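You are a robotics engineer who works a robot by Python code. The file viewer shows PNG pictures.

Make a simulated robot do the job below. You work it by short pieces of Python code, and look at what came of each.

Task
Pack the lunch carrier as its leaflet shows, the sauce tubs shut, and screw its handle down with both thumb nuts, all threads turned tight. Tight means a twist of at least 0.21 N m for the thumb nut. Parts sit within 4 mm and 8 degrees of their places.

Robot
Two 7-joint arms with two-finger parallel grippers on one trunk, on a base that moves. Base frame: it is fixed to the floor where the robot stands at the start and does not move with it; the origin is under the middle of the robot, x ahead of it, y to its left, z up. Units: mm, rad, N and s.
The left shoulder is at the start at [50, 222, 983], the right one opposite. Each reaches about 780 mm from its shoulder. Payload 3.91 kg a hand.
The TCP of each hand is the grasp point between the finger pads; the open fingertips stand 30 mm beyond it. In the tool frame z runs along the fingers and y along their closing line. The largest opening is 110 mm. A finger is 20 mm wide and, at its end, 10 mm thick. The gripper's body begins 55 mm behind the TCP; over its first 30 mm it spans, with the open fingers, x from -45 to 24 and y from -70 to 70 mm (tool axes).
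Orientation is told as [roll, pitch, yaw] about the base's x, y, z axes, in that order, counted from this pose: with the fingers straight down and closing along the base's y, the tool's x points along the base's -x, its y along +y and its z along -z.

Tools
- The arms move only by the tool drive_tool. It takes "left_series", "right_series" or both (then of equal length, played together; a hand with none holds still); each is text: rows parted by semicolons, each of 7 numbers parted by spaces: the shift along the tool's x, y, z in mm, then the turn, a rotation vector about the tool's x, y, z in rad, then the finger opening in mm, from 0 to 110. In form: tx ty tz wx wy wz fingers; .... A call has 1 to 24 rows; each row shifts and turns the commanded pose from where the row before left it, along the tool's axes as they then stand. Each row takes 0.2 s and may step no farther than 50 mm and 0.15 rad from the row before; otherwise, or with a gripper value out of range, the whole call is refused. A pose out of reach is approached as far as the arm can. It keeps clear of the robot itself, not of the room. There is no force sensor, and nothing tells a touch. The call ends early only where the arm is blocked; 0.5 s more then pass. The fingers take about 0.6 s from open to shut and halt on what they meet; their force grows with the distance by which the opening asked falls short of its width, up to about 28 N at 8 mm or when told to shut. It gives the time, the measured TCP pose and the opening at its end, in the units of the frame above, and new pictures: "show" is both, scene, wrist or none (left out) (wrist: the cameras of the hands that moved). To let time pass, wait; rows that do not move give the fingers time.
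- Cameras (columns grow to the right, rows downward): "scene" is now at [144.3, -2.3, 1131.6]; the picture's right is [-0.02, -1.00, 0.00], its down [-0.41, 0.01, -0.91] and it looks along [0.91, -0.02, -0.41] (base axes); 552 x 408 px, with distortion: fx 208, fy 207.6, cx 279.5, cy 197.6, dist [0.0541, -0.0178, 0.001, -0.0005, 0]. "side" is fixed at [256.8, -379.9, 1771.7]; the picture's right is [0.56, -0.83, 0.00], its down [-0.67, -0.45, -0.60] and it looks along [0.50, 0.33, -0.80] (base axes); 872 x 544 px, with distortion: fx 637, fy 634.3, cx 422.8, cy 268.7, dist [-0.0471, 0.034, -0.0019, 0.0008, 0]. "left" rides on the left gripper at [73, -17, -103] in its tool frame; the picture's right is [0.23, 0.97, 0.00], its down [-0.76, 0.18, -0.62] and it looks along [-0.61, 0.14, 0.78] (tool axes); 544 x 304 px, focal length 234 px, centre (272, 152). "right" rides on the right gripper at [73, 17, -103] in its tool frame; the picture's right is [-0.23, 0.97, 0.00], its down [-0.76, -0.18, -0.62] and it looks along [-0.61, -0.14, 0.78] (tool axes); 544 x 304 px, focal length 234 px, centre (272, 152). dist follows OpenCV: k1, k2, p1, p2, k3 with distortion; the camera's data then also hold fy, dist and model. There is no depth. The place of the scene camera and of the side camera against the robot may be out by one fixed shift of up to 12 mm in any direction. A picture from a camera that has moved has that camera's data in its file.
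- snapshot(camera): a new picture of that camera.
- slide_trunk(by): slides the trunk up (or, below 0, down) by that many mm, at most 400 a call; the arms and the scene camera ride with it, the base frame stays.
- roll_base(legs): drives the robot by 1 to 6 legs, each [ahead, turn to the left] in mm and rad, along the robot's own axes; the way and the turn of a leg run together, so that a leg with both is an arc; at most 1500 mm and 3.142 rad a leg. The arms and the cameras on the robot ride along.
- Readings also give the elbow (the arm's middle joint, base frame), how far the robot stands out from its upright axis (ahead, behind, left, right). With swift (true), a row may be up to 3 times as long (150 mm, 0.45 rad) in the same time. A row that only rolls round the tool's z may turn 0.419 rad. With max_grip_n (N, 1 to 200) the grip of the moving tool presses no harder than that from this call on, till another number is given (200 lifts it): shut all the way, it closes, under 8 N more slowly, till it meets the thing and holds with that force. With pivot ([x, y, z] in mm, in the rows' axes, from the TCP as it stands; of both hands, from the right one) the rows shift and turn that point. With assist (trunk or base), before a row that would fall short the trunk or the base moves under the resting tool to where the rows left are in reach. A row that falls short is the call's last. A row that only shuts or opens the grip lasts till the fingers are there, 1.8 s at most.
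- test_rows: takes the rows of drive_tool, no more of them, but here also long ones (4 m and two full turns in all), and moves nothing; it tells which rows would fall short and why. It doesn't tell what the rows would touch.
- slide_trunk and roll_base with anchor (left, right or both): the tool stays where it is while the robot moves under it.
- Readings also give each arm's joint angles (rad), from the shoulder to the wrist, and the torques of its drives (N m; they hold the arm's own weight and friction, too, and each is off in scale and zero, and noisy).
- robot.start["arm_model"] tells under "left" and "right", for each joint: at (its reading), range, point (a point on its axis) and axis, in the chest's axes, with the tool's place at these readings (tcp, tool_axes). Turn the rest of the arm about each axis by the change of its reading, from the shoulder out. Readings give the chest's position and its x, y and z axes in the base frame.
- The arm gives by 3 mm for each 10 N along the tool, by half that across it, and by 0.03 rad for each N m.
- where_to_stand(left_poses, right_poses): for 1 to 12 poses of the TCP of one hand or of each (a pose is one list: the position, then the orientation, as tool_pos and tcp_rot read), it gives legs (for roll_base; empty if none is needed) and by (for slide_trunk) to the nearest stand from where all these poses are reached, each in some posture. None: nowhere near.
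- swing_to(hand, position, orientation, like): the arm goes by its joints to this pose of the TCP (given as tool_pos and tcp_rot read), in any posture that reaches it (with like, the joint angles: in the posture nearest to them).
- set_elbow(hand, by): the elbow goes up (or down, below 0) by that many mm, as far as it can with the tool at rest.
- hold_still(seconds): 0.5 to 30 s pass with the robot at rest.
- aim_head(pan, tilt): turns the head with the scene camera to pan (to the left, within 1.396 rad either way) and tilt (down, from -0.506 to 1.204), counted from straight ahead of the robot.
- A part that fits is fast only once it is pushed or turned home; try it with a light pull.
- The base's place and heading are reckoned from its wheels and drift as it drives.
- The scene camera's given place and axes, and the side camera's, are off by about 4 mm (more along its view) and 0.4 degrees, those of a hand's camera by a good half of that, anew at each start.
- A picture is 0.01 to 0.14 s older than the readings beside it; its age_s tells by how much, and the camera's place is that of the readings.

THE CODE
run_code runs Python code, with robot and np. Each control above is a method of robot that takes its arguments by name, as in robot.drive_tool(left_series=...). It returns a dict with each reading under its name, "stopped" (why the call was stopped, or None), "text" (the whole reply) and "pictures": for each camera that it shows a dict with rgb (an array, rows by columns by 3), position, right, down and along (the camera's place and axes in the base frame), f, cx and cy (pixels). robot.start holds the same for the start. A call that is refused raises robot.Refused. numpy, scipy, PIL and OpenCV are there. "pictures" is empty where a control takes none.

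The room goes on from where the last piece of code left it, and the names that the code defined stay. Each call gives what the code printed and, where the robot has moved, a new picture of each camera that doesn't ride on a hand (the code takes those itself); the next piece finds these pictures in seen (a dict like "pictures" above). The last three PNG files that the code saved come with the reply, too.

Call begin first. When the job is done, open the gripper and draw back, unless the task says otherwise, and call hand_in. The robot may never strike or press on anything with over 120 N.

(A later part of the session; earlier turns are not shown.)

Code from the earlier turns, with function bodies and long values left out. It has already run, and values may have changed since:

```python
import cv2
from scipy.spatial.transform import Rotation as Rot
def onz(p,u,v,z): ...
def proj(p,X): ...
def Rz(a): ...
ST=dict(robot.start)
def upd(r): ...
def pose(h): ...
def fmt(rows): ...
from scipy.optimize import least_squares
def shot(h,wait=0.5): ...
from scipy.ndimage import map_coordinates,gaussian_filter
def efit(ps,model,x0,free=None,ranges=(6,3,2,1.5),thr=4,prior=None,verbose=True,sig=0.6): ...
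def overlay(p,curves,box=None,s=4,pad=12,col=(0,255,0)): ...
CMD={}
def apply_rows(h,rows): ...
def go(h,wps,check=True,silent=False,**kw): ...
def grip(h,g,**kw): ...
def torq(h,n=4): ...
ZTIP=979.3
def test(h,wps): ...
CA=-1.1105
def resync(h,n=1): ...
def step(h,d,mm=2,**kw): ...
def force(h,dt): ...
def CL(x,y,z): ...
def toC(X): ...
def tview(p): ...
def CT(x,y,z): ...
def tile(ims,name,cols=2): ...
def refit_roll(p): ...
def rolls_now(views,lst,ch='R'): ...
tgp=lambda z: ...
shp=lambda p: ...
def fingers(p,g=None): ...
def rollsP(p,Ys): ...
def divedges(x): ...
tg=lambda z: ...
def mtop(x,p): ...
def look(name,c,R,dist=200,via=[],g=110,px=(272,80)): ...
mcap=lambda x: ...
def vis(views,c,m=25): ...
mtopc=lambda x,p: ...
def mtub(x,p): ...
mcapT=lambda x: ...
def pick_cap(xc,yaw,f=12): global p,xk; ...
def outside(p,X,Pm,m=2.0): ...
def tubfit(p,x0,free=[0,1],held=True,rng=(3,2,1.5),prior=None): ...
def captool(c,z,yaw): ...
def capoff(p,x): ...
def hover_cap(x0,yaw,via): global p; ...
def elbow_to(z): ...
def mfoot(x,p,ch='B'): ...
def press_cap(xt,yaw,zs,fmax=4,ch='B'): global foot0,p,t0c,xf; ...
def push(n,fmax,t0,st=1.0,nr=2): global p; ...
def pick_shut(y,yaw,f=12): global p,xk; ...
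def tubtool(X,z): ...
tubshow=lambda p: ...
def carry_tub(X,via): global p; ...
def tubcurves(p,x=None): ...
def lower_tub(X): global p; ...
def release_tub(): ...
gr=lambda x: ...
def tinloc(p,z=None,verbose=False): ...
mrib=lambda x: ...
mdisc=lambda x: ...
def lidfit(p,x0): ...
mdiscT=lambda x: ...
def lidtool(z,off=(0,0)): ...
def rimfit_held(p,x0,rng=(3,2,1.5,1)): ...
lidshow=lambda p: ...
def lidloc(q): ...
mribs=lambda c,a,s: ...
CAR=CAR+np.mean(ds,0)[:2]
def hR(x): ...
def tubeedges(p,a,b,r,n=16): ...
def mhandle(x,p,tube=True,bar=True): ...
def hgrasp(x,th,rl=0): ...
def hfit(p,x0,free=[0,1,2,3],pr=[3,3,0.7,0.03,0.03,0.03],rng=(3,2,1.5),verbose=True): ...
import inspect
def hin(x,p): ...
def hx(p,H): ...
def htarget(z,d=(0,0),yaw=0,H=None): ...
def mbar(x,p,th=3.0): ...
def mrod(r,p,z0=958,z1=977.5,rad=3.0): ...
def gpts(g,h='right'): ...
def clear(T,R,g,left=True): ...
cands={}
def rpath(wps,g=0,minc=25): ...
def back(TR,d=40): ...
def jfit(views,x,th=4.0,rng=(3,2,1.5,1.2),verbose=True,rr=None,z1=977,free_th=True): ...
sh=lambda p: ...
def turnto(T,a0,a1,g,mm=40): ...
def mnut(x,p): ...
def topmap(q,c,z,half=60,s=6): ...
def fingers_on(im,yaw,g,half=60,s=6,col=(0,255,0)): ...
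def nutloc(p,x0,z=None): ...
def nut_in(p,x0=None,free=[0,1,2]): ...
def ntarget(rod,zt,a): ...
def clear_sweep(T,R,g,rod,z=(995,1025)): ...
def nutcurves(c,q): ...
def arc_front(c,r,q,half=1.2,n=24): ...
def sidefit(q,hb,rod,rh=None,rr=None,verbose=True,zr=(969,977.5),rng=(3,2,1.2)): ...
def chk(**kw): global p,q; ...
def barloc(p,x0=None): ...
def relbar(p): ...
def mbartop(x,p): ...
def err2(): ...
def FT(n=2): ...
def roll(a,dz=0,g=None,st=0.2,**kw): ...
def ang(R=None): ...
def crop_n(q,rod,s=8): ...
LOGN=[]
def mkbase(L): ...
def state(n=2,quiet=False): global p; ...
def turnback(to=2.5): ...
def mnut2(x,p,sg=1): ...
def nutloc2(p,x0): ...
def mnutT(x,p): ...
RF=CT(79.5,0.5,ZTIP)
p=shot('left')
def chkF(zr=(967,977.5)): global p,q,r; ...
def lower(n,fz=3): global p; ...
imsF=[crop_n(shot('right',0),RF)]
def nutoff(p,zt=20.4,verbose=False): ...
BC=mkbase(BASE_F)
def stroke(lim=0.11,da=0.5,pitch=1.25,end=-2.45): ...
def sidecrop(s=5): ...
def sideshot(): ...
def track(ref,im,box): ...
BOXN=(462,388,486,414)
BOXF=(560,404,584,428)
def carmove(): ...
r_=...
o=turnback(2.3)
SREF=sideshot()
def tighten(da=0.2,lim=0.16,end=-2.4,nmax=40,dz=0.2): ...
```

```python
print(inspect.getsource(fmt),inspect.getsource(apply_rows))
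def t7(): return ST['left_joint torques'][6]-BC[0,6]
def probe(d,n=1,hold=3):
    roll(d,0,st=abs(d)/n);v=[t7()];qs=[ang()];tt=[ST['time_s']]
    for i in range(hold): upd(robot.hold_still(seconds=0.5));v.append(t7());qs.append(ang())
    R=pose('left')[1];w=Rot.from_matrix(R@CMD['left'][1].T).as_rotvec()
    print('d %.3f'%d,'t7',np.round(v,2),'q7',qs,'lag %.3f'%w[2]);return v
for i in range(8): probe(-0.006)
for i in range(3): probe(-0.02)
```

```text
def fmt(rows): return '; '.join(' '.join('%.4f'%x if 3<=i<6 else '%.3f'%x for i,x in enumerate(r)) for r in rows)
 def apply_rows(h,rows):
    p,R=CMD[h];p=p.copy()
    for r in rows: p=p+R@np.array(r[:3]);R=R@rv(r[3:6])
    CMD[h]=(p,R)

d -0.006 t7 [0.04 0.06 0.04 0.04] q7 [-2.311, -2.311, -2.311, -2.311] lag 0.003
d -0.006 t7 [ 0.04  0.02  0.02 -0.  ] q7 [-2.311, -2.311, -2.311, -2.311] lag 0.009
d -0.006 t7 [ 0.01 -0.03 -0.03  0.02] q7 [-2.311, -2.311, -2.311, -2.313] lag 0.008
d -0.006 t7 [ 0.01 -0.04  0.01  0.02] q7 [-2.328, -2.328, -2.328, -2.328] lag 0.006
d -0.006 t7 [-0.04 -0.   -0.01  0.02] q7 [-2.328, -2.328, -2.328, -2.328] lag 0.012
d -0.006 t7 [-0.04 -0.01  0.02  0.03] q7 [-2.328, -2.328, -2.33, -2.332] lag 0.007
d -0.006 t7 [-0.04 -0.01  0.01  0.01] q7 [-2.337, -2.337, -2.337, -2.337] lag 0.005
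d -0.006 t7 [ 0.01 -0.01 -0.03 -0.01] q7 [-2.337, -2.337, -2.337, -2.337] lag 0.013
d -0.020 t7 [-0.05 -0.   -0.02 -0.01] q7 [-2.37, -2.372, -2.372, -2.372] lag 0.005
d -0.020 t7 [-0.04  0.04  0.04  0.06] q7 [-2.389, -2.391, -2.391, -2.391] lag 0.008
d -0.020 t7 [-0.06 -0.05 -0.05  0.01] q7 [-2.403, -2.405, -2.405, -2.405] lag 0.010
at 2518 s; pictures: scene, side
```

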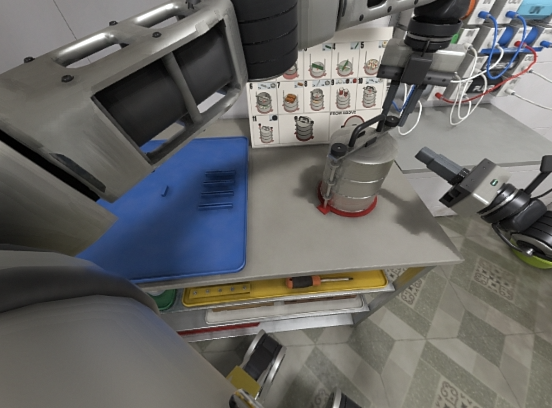

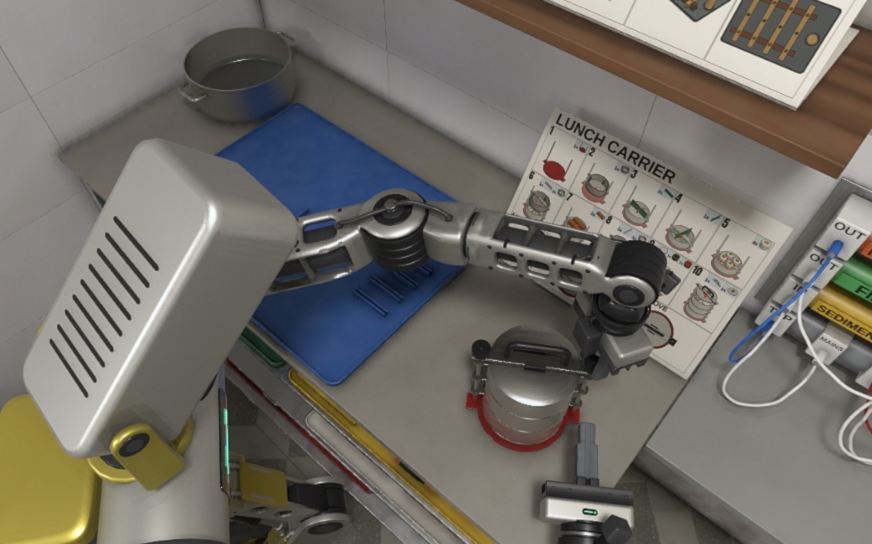

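```python
o=turnback(1.85)
def nutside(q,c,verbose=True):
    """c: guess of the centre of the nut's top. Gives side offset, nut top z, bar top z"""
    d=c-q['position'];d[2]=0;d/=np.linalg.norm(d);s=np.array([d[1],-d[0],0])
    def mn(x,p):
        cc=c+s*x[0]+[0,0,x[1]]
        return [(*e,'gray',0) for e in tubeedges(p,cc-[0,0,8.5],cc-[0,0,1.5],13.75,10)]+[(*arc_front(cc-[0,0,10],13.75,p,1.25,40),'gray',0),(*arc_front(cc,13.75,p,1.2,40),'gray',0)]
    x=efit([q],mn,[0,0],ranges=(2.5,1.5,1.2),thr=8,verbose=False)
    if verbose: print('nut side %.2f top z %.2f'%(x[0],c[2]+x[1]))
    return x,mn(x,q)
q=shot('right');qF1=q
cN=np.r_[(p['T']+p['R']@np.r_[o,0])[:2],980.]
x,cur=nutside(q,cN)
u=proj(q,cN-[0,0,10])[0];b=(int(u[0]-35),max(0,int(u[1]-25)),int(u[0]+35),int(u[1]+30))
tile([overlay(q,[],box=b,s=14),overlay(q,cur,box=b,s=14)],'a.png')
```

```text
gap 33.0 
back at 1.84, nut in tool [ 1.1 -0.5]
nut side 0.63 top z 980.48
at 2526 s; pictures: scene, side, a.png
```

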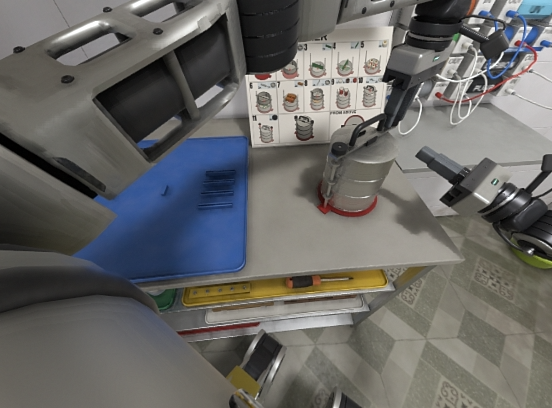

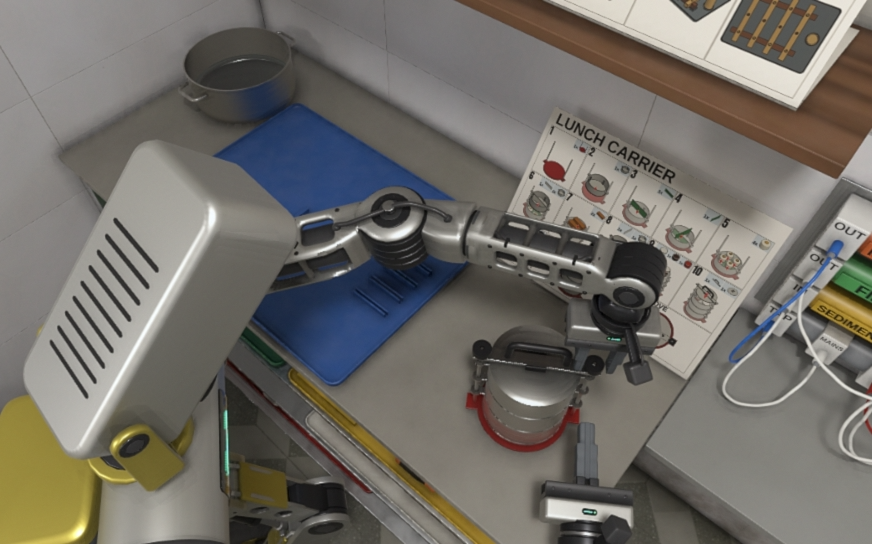

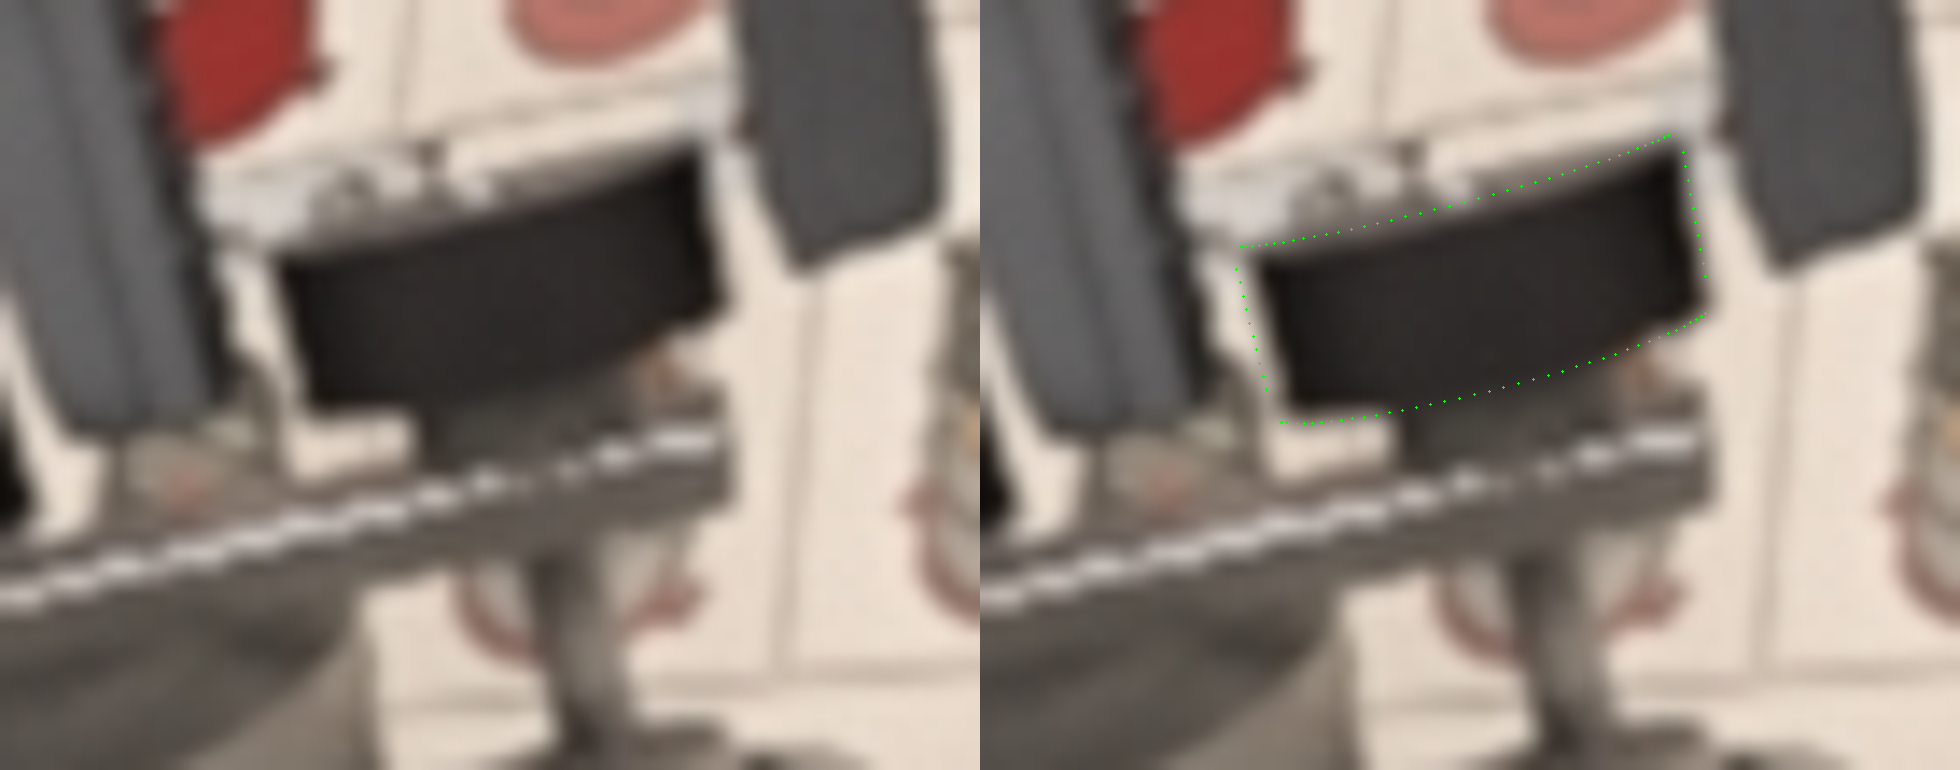

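```python
def centre(zt,n=3):
    """open fingers: bring the tool axis onto the nut and the TCP to height zt"""
    global p
    for i in range(n):
        p=shot('left');o=nutoff(p,zt=p['T'][2]-ZNUT);e=p['R']@np.r_[o,0];e[2]=zt-p['T'][2];print('  lacks',(Rz(-CA)@e).round(1))
        if np.linalg.norm(e[:2])<0.6 and abs(e[2])<0.8: break
        step('left',e*[0.5,0.5,0.8],1)
ZNUT=980.0
centre(999.3)
def subshift(A,B,box):
    g=lambda a:cv2.GaussianBlur(cv2.cvtColor(a,cv2.COLOR_RGB2GRAY).astype(np.float32),(0,0),0.7);A,B=g(A),g(B);x0,y0,x1,y1=box
    Y,X=np.mgrid[y0:y1,x0:x1].astype(float);a=A[y0:y1,x0:x1].ravel()
    def res(z):
        b=map_coordinates(B,[Y.ravel()+z[1],X.ravel()+z[0]],order=3);return b*z[2]+z[3]-a
    return least_squares(res,[0,0,1,0],loss='soft_l1',f_scale=5).x[:2]
bx,by=b[0],b[1]
BOX={'nutL':(bx+18,by+17,bx+29,by+31),'nutR':(bx+44,by+8,bx+52,by+24),'bar':(bx+2,by+33,bx+30,by+46),'barend':(bx+44,by+28,bx+55,by+38),'ear':(bx+34,by+47,bx+62,by+64)}
def cmpF(qa,qb): print({k:subshift(qa['rgb'],qb['rgb'],v).round(2).tolist() for k,v in BOX.items()})
qF1=shot('right')
roll(2.4-ang(),0);F,dt=state(3);SREF=sideshot();grip('left',0)
print(tighten(da=0.4,dz=0.13))
o=turnback(1.85);qF2=shot('right');cmpF(qF1,qF2)
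tile([overlay(qF1,[],box=b,s=14),overlay(qF2,[],box=b,s=14)],'a.png')
```

```text
lacks [ 0.4  0.2 -3.1]
  lacks [ 0.4 -0.2 -0.1]
q7 2.40 F [-0.  -0.2 -0. ] t7 -0.001 lag 0.010 cmd z 995.2 tcp [  2.   -1.6 999.6] gap 33.0
gap 25.8 
q7 2.00 F [2.9 1.8 0.2] t7 0.029 lag 0.006 cmd z 995.1 tcp [  1.6  -0.9 999.7] gap 25.2
     carrier px [-0.1 -0. ] [-0.  0.]
q7 1.60 F [-0.1  0.2 -0.1] t7 -0.031 lag 0.003 cmd z 995.1 tcp [  2.8  -1.5 999.9] gap 25.2
     carrier px [-0.1  0. ] [0.  0.1]
q7 1.20 F [3.3 1.1 1.2] t7 -0.008 lag 0.006 cmd z 995.0 tcp [  2.4  -2.  999.3] gap 25.2
     carrier px [-0.1  0. ] [-0.   0.2]
q7 0.80 F [ 3.2 -1.3  0.4] t7 -0.024 lag 0.002 cmd z 994.9 tcp [  2.   -1.8 999.5] gap 25.2
     carrier px [-0.2  0. ] [-0.1  0.1]
q7 0.40 F [ 3.6 -1.7  0.8] t7 -0.028 lag 0.005 cmd z 994.9 tcp [  2.   -2.5 999.7] gap 25.1
     carrier px [-0.2 -0.1] [-0.1  0.1]
q7 0.01 F [ 2.9 -1.6  0.4] t7 -0.054 lag 0.009 cmd z 994.8 tcp [  2.3  -1.6 999.4] gap 25.1
     carrier px [-0.2 -0.1] [-0.2 -0. ]
q7 -0.40 F [ 3.1 -2.1  0.7] t7 -0.051 lag 0.005 cmd z 994.8 tcp [  2.   -2.4 999.5] gap 25.1
     carrier px [-0.3 -0.1] [-0.2 -0. ]
q7 -0.80 F [ 3.6 -2.1  0.2] t7 -0.064 lag 0.008 cmd z 994.7 tcp [  2.1  -1.9 999.3] gap 25.1
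     carrier px [-0.2 -0.1] [-0.2 -0. ]
q7 -1.20 F [ 3.6 -1.9  0.1] t7 -0.088 lag 0.006 cmd z 994.7 tcp [  1.2  -1.2 999.4] gap 25.1
     carrier px [-0.3 -0.2] [-0.3 -0.2]
q7 -1.60 F [-1.1  0.3 -3.2] t7 -0.041 lag 0.012 cmd z 994.6 tcp [  2.   -2.  999.3] gap 25.1
     carrier px [-0.3 -0.1] [-0.3 -0.2]
q7 -2.00 F [ 0.5  0.  -0.2] t7 -0.071 lag 0.013 cmd z 994.6 tcp [  1.9  -2.3 999.6] gap 25.1
     carrier px [-0.4 -0.1] [-0.3 -0.2]
q7 -2.40 F [-5.5 -1.4  0. ] t7 -0.211 lag 0.011 cmd z 994.5 tcp [ -0.   -2.7 998.8] gap 25.1
     carrier px [  0. -10.] [-4.4 -1.3]
torque
gap 33.1 
back at 1.85, nut in tool [2.2 2.8]
{'nutL': [0.0, 0.0], 'nutR': [-3.98, 2.16], 'bar': [-0.11, 1.52], 'barend': [-0.59, 3.64], 'ear': [0.0, 0.0]}
at 2572 s; pictures: scene, side, a.png
```

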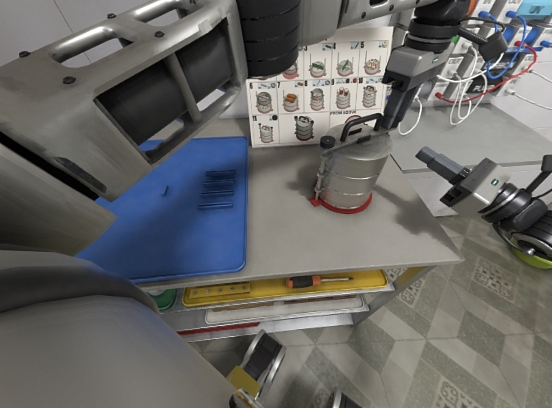

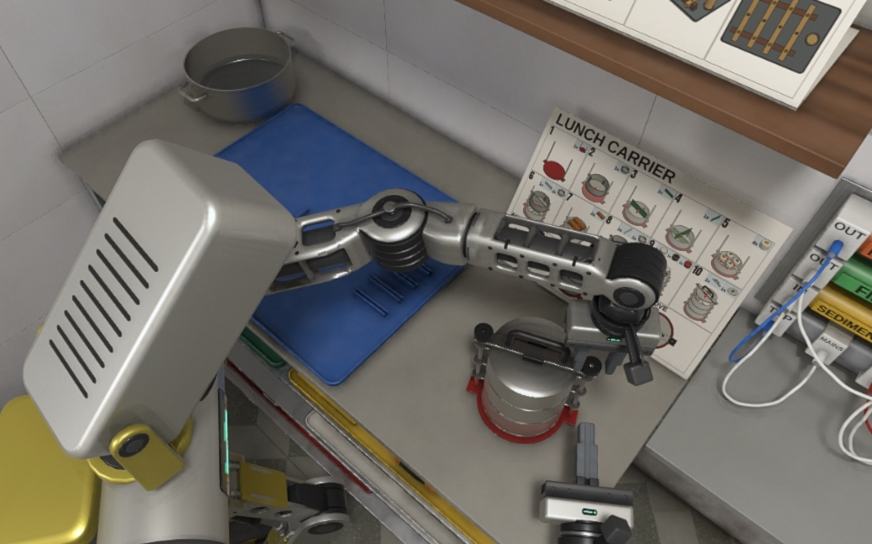

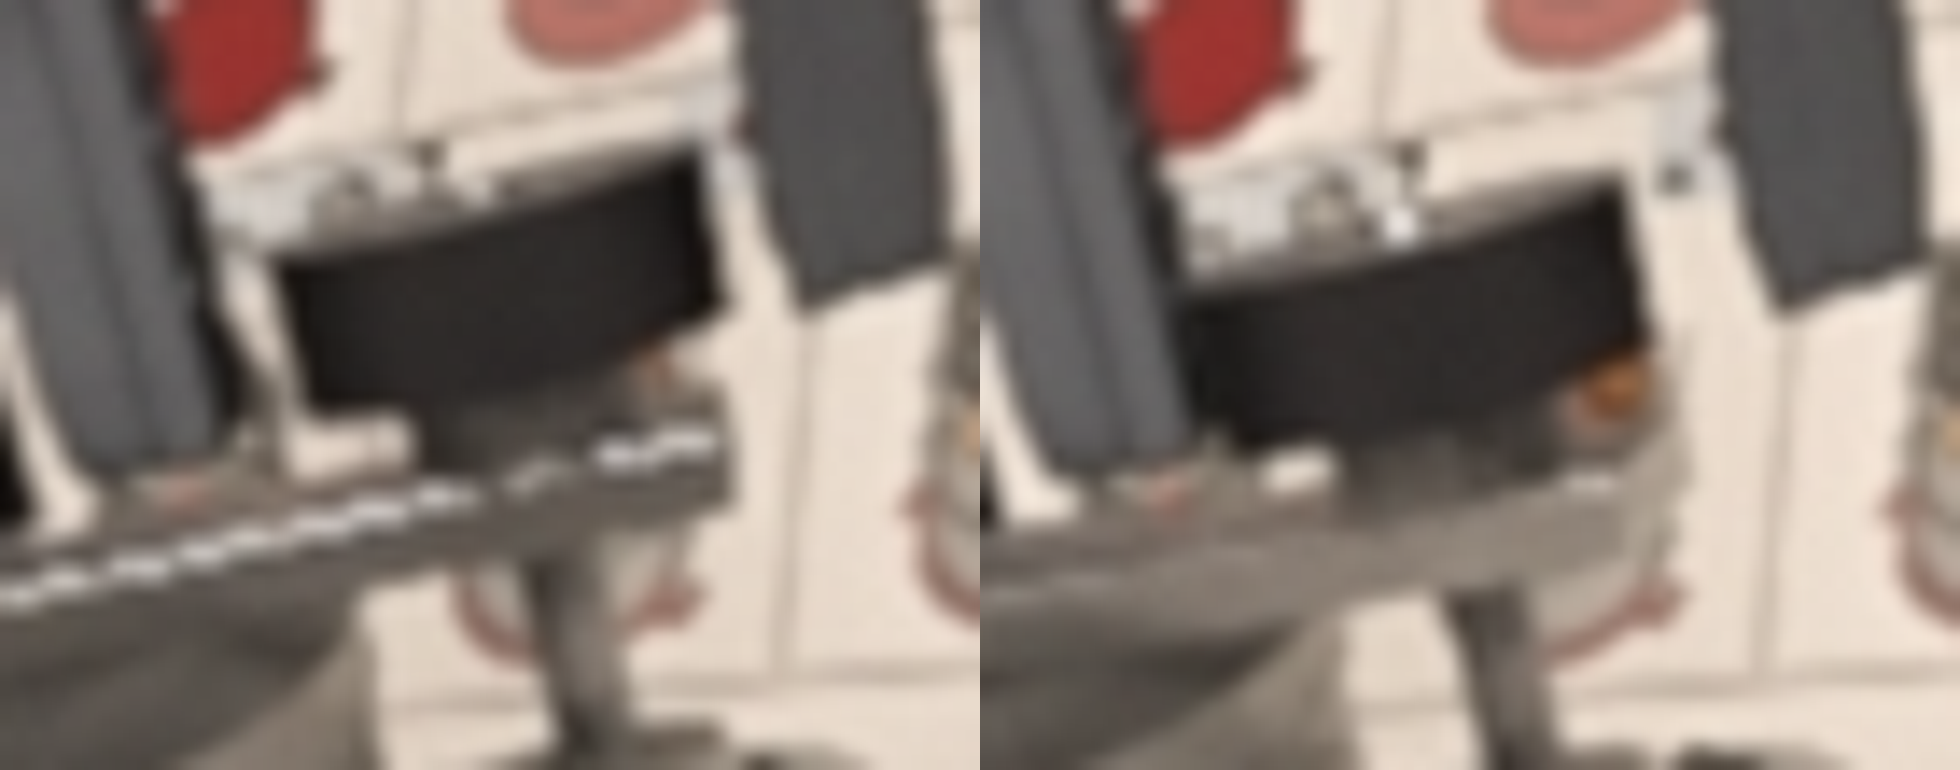

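```python
ZNUT=979.3
p=shot('left');o=efit([tview(p)],mnutT,np.r_[2.2,2.8,p['T'][2]-ZNUT,13.7,3,10],free=[0,1],ranges=(4,2,1.5))[:2]
F,dt=state(2)
step('left',p['R']@np.r_[o,0]*0.8,1);p=shot('left');print(nutoff(p))
step('left',[0,0,20],4);step('left',[0,0,35],10)
CV=[shot('left')]
CA_OLD,CAR_OLD=CA,CAR.copy()
go('left',[(CT(0,8,1075),CMD['left'][1],70,20)]);CV.append(shot('left'))
roll(-1.4,0,st=0.3);CV.append(shot('left'))
def nutpx(q,c): 
    return proj(q,c)[0]
tile([cv2.resize(q['rgb'],None,fx=1.8,fy=1.8,interpolation=cv2.INTER_CUBIC) for q in CV],'a.png',2)
```

```text
fit [2.255, 2.775, 20.043, 13.7, 3.0, 10.0] n 72 med|r| 0.25 inl 0.83
q7 1.85 F [-1.7  0.4 -0. ] t7 0.016 lag 0.006 cmd z 994.5 tcp [  2.6  -0.6 999.4] gap 33.5
[0.55 1.67]
l xyz [ 715.5 -264.5 1080.5] err [2.7 1.3 5.5] [5. 0. 7.] gap 69.8 q [ 1.9   0.35 -1.56  1.18  1.81 -1.8   2.1 ] elb [ 703.  108. 1203.]
at 2582 s; pictures: scene, side, a.png
```

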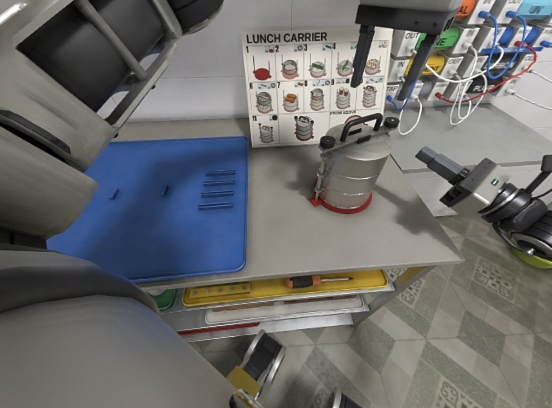

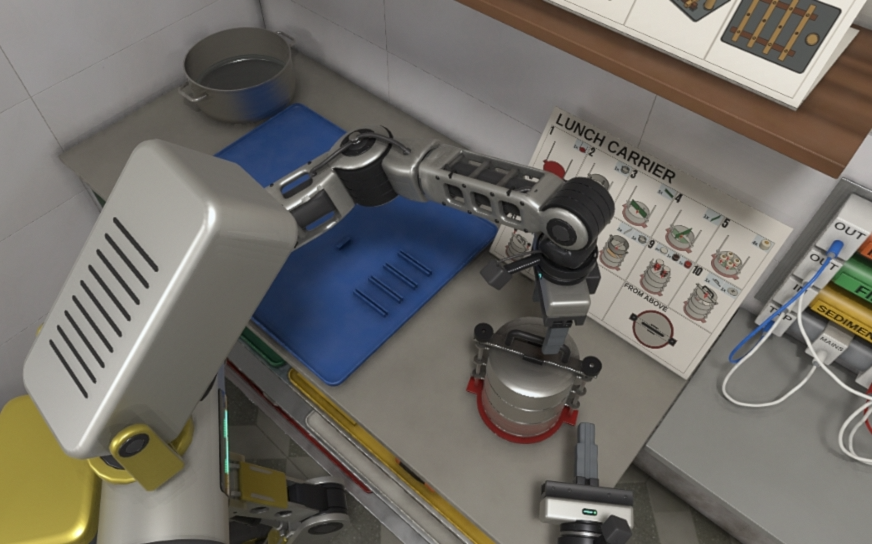

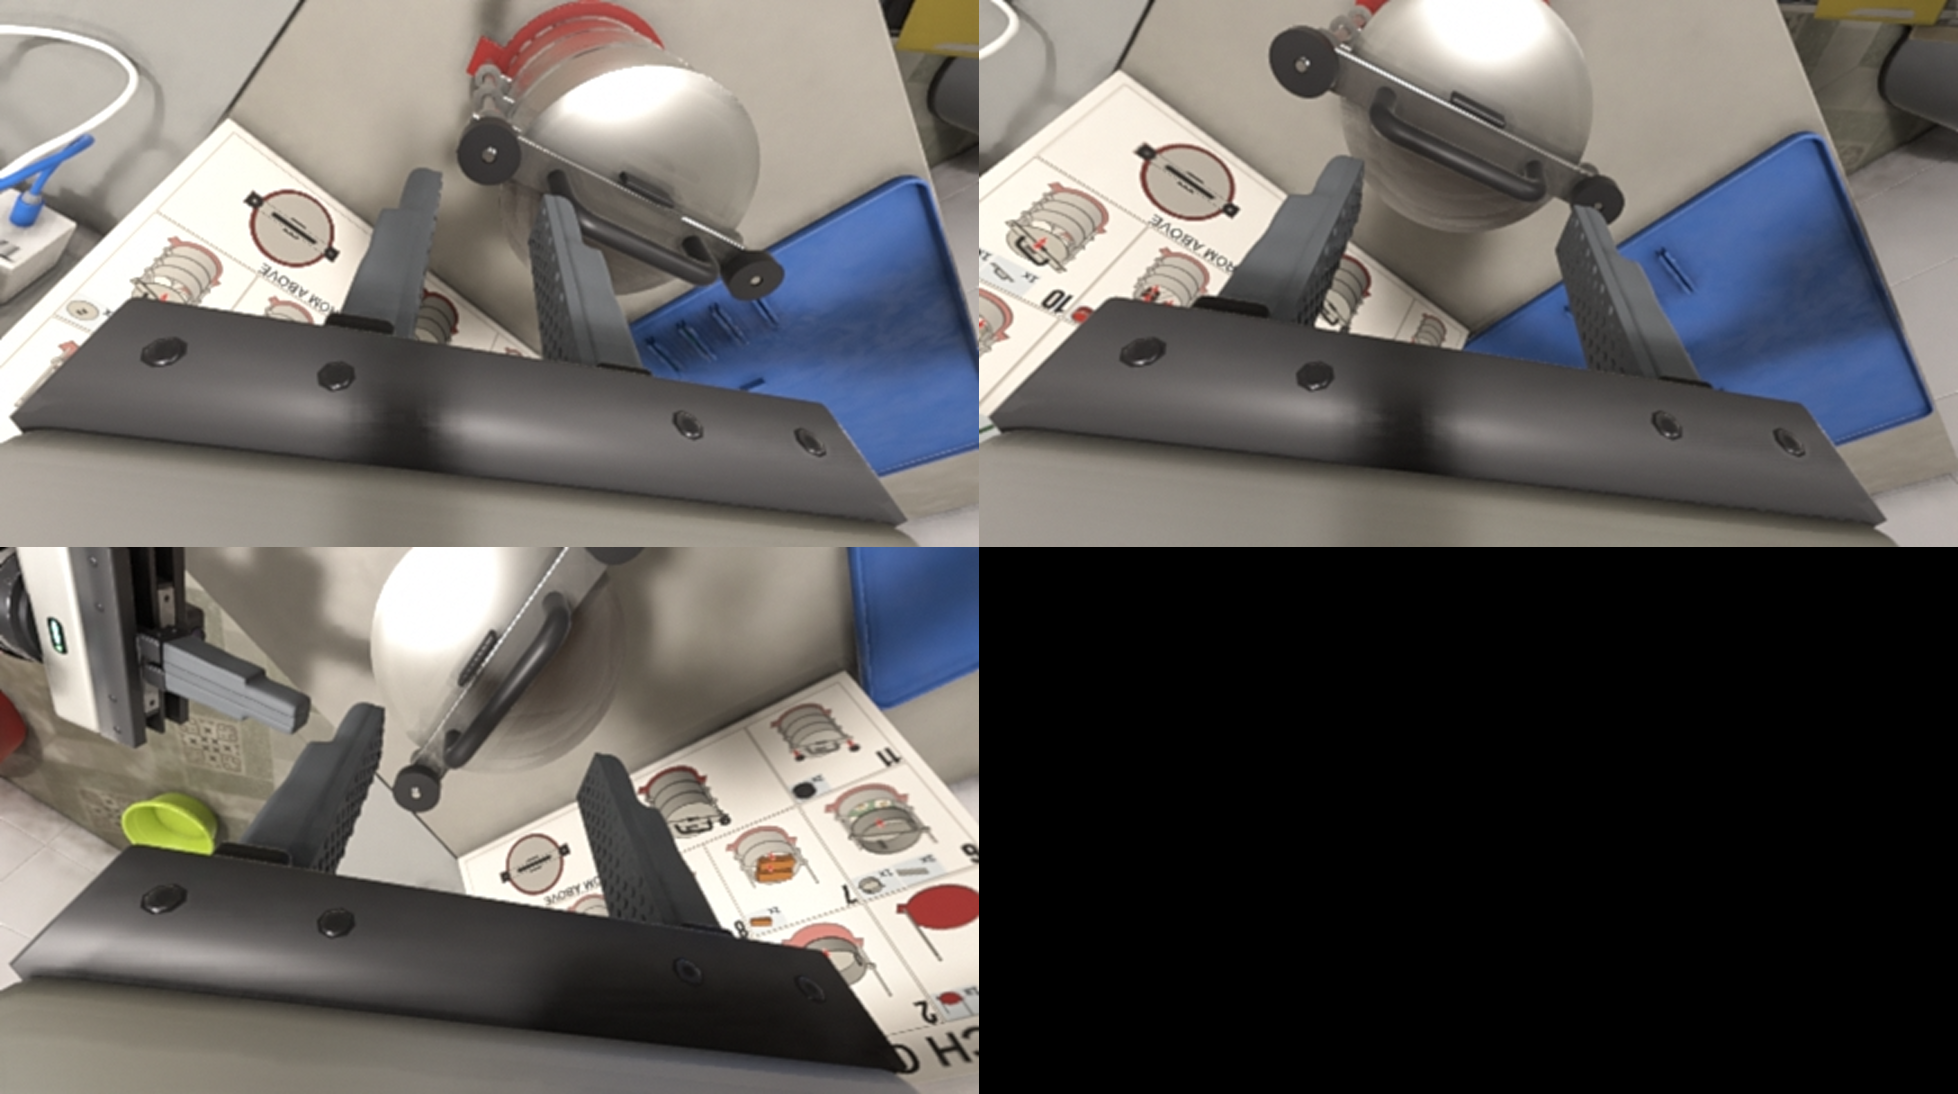

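```python
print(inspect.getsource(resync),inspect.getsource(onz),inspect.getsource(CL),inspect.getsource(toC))
gF=onz(CV[0],489/1.8,154/1.8,980);gN=onz(CV[0],756/1.8,280/1.8,982)
print(gF,gN)
def nutfit(views,g): return efit(vis(views,g,12),mnut2,np.r_[g,13.7,3,10],free=[0,1,2],ranges=(3,2,1.5),prior=[3,3,2,1,1,1])
xF=nutfit(CV,gF);xN=nutfit(CV,gN)
d=xF[:2]-xN[:2];print(np.linalg.norm(d),np.arctan2(d[1],d[0]),np.degrees(np.arctan2(d[1],d[0])-CA_OLD),(xF[:2]+xN[:2])/2,(xF[:2]+xN[:2])/2-CAR_OLD)
tile([overlay(q,mnut2(xF,q)+mnut2(xN,q),box=(140,0,460,180),s=3) for q in CV],'a.png',2)
```

```text
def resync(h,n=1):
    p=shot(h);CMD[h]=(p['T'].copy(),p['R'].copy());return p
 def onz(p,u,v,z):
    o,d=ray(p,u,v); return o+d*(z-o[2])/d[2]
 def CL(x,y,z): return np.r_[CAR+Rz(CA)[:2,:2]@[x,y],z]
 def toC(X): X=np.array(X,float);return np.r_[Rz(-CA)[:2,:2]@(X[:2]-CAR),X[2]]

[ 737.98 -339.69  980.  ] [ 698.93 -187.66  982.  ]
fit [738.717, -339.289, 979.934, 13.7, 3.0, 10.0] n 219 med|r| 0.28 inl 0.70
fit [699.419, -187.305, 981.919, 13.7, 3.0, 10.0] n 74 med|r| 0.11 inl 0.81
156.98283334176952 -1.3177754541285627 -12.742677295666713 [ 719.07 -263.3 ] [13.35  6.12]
at 2582 s; pictures: a.png
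```

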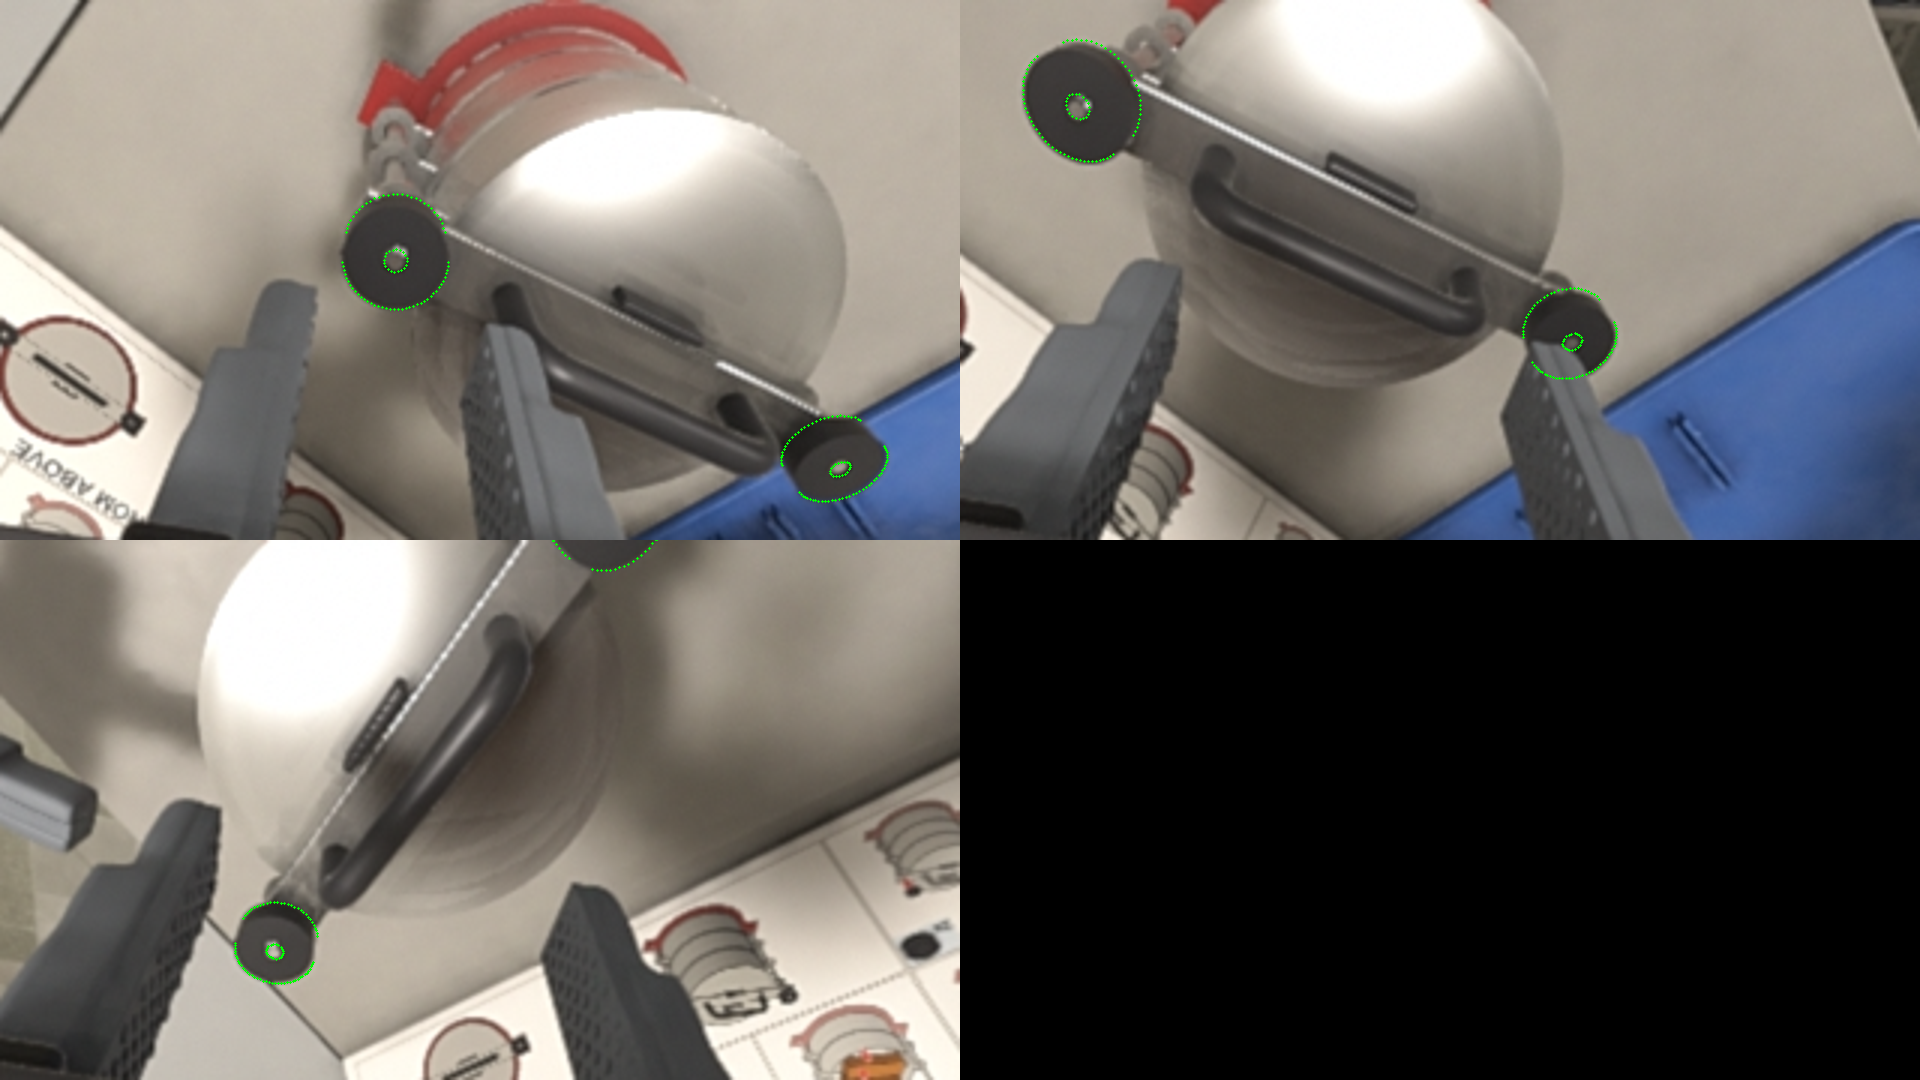

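```python
CAR=(xF[:2]+xN[:2])/2;CA=np.arctan2(d[1],d[0]);RN=np.r_[xN[:2],ZTIP];RF=np.r_[xF[:2],ZTIP]
resync('left');resync('right')
def legpose(X,back=0,pitch=0.15,z=979.5):
    zt=Rz(CA)@[0,np.cos(pitch),-np.sin(pitch)];xt=Rz(CA)@[0,np.sin(pitch),np.cos(pitch)];R=np.c_[xt,np.cross(zt,xt),zt]
    return CT(X,0,z)-zt*(22+back),R
for X in(41.6,-41.6):
    T,R=legpose(X);print(X,T,clear(T,R,18),clear_sweep(T,R,18,RN if X>0 else RF),test('right',[(*legpose(X,90),18),(T,R,18)])[:200])
    P=toC(T)[None]+gpts(18)@(Rz(-CA)@R).T;body=P[128:];print('  body to tin',np.hypot(np.maximum(0,np.hypot(body[:,0],body[:,1])-67),np.maximum(0,body[:,2]-961)).min())
go('left',[(np.r_[RN[:2],1075],CMD['left'][1],33,20)])
rpath([back(cands['wf'],25),legpose(41.6,110)],g=18)
go('right',[(*legpose(41.6,45),18,15)])
def mlegs(x,p):
    R=Rz(x[3]);P=lambda *v:np.array(x[:3])+R@v;o=[]
    for s in(1,-1): o+=[(*e,'gray',0) for e in tubeedges(p,P(s*41.6,0,3),P(s*41.6,0,22),4.9,14)]
    o+=[(*e,'gray',0) for e in tubeedges(p,P(-28,0,35.3),P(28,0,35.3),4.9,30)]
    for s in(1,-1): o+=[(*e,'gray',0) for e in tubeedges(p,P(s*78.6,0,7.5),P(s*78.6,0,13.5),13.7,8)]
    return o
def legfit(q): return efit([q],mlegs,np.r_[CT(0,0,965),CA],free=[0,1,2],ranges=(4,2,1.5),thr=8,prior=[2,2,2,1])
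q=shot('right');xl=legfit(q);print(toC(xl[:3]),'tool sees leg at',q['R'].T@(xl[:3]+Rz(CA)@[41.6,0,14.5]-q['T']))
tile([overlay(q,mlegs(xl,q),box=(100,0,444,200),s=5)],'a.png')
```

```text
41.6 [ 708.42 -309.02  982.79] (0, 41, 947) 35 every row is in reach
  body to tin 13.768945593517614
-41.6 [ 687.59 -228.47  982.79] (0, 41, 947) 20 every row is in reach
  body to tin 13.768945593517714
l xyz [ 698.9 -187.4 1074.9] err [-0.5 -0.1 -0.1] [-4. -4. -2.] gap 33.2 q [ 1.9   0.62 -1.51  1.6   1.85 -1.81  0.87] elb [ 722.  187. 1193.] 
clearance [ 37 114 852]
r xyz [ 601.7 -335.4  997.5] err [-1.4  0.8 -1.7] [-2. -1. -0.] gap 17.9 q [ 0.96  0.81 -1.13  2.01 -2.14  0.3   0.19] elb [ 201. -430.  990.] 
r xyz [ 665.4 -316.2  988.2] err [ 0.1  4.  -1.3] [-1. -4.  6.] gap 17.9 q [ 0.98  0.58 -1.13  1.81 -2.21  0.34  0.17] elb [ 262. -403.  972.] 
fit [721.884, -263.01, 964.06, -1.318] n 130 med|r| 0.27 inl 0.78
[  0.43   2.8  964.06] tool sees leg at [ 0.07  2.9  69.52]
at 2588 s; pictures: scene, side, a.png
```

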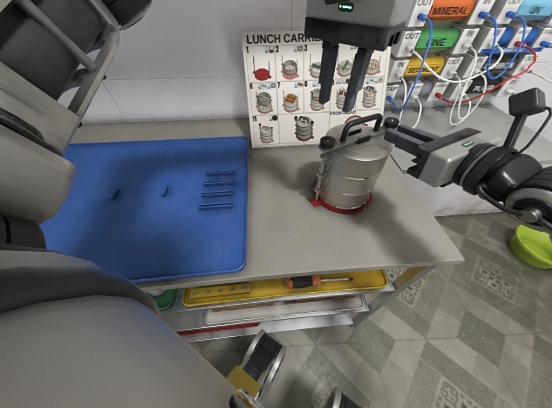

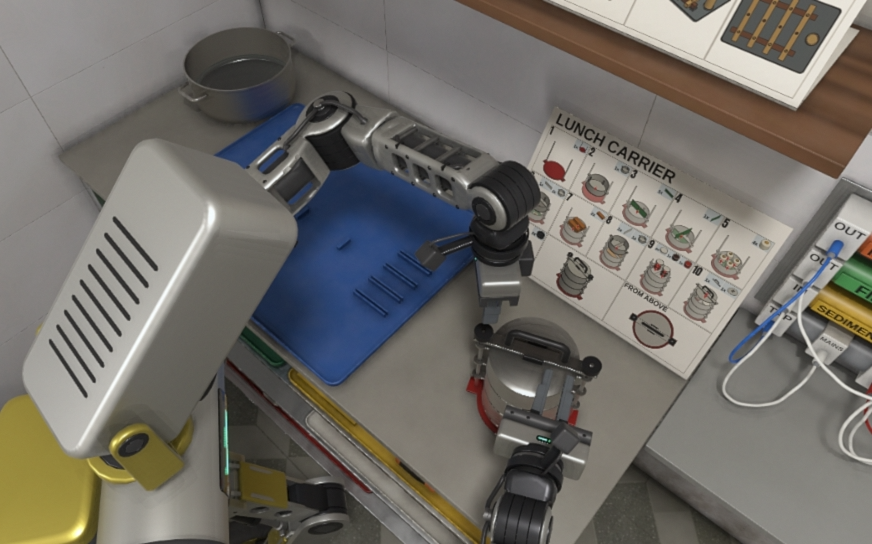

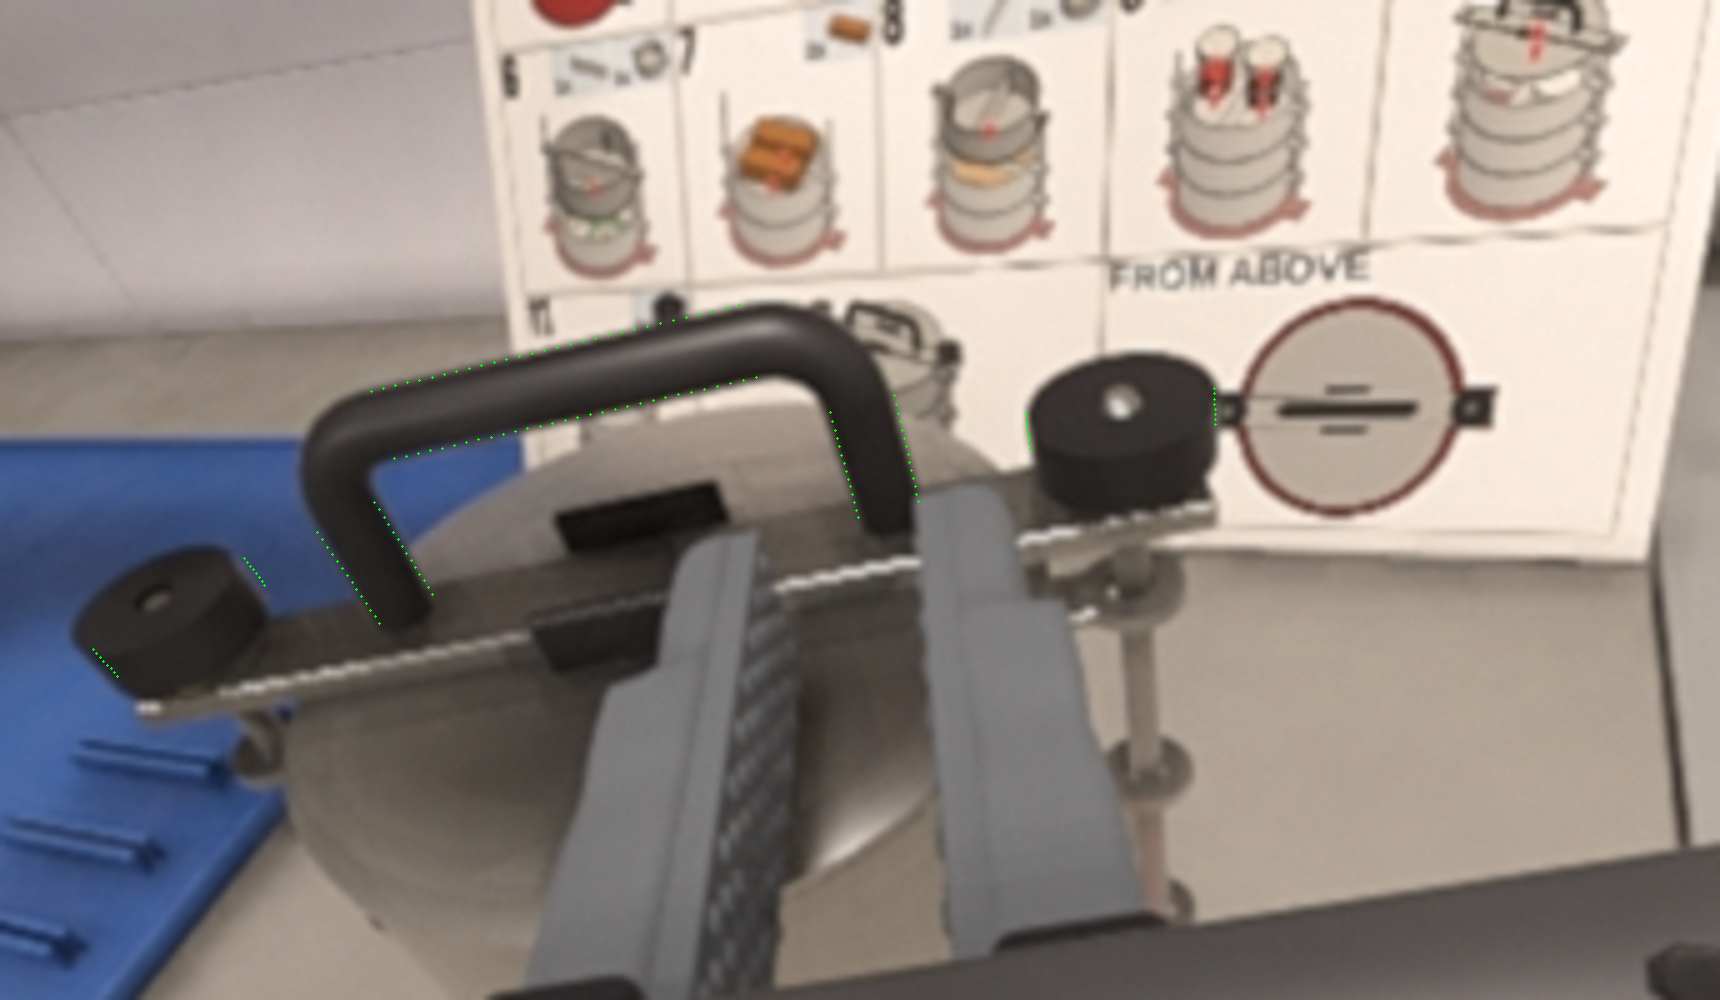

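```python
def legerr(X):
    global q,xl
    q=shot('right');xl=efit([q],mlegs,np.r_[CT(0,0,965),CA],free=[0,1,2],ranges=(4,2,1.5),thr=8,prior=[1,1,1,1],verbose=False)
    e=q['R'].T@(xl[:3]+Rz(CA)@[X,0,14.5]-q['T']);e0=q['R'].T@(CT(X,0,979.5)-q['T']);print('leg in tool: seen',e.round(1),'by pose',e0.round(1));return np.r_[0.5*(e[0]+e0[0]),e[1],0.5*(e[2]+e0[2])]
def toleg(X):
    e=legerr(X);tr=torq('right',3)
    for zt in(50,38,29,22,22):
        step('right',q['R']@np.r_[e[0]*0.7,e[1]*0.8,e[2]-zt],4);e=legerr(X);F=force('right',torq('right',2)-tr);print('    F',F.round(1))
        if np.linalg.norm(F)>4: raise RuntimeError('touch')
    return e
e=toleg(41.6)
tile([overlay(q,mlegs(xl,q),box=(100,0,444,200),s=5)],'a.png')
```

```text
leg in tool: seen [ 0.1  2.8 69.8] by pose [ 0.3  1.6 67. ]
leg in tool: seen [ 0.1  1.  49.5] by pose [-0.1 -0.4 48.2]
    F [-1.7 -0.2 -0. ]
leg in tool: seen [ 0.7  0.4 38.1] by pose [ 0.1 -0.9 36.5]
    F [-1.7 -0.3 -0.4]
leg in tool: seen [ 0.8 -0.6 30.2] by pose [-0.2 -1.9 29.3]
    F [-2.4 -0.4 -0.6]
leg in tool: seen [-0.3 -0.1 22.2] by pose [-1.6 -1.  21.2]
    F [-2.9 -0.7 -0.6]
leg in tool: seen [ 0.9 -0.2 22.2] by pose [-0.1 -2.  21. ]
    F [-3.1 -0.8 -0.5]
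at 2602 s; pictures: scene, side, a.png
```

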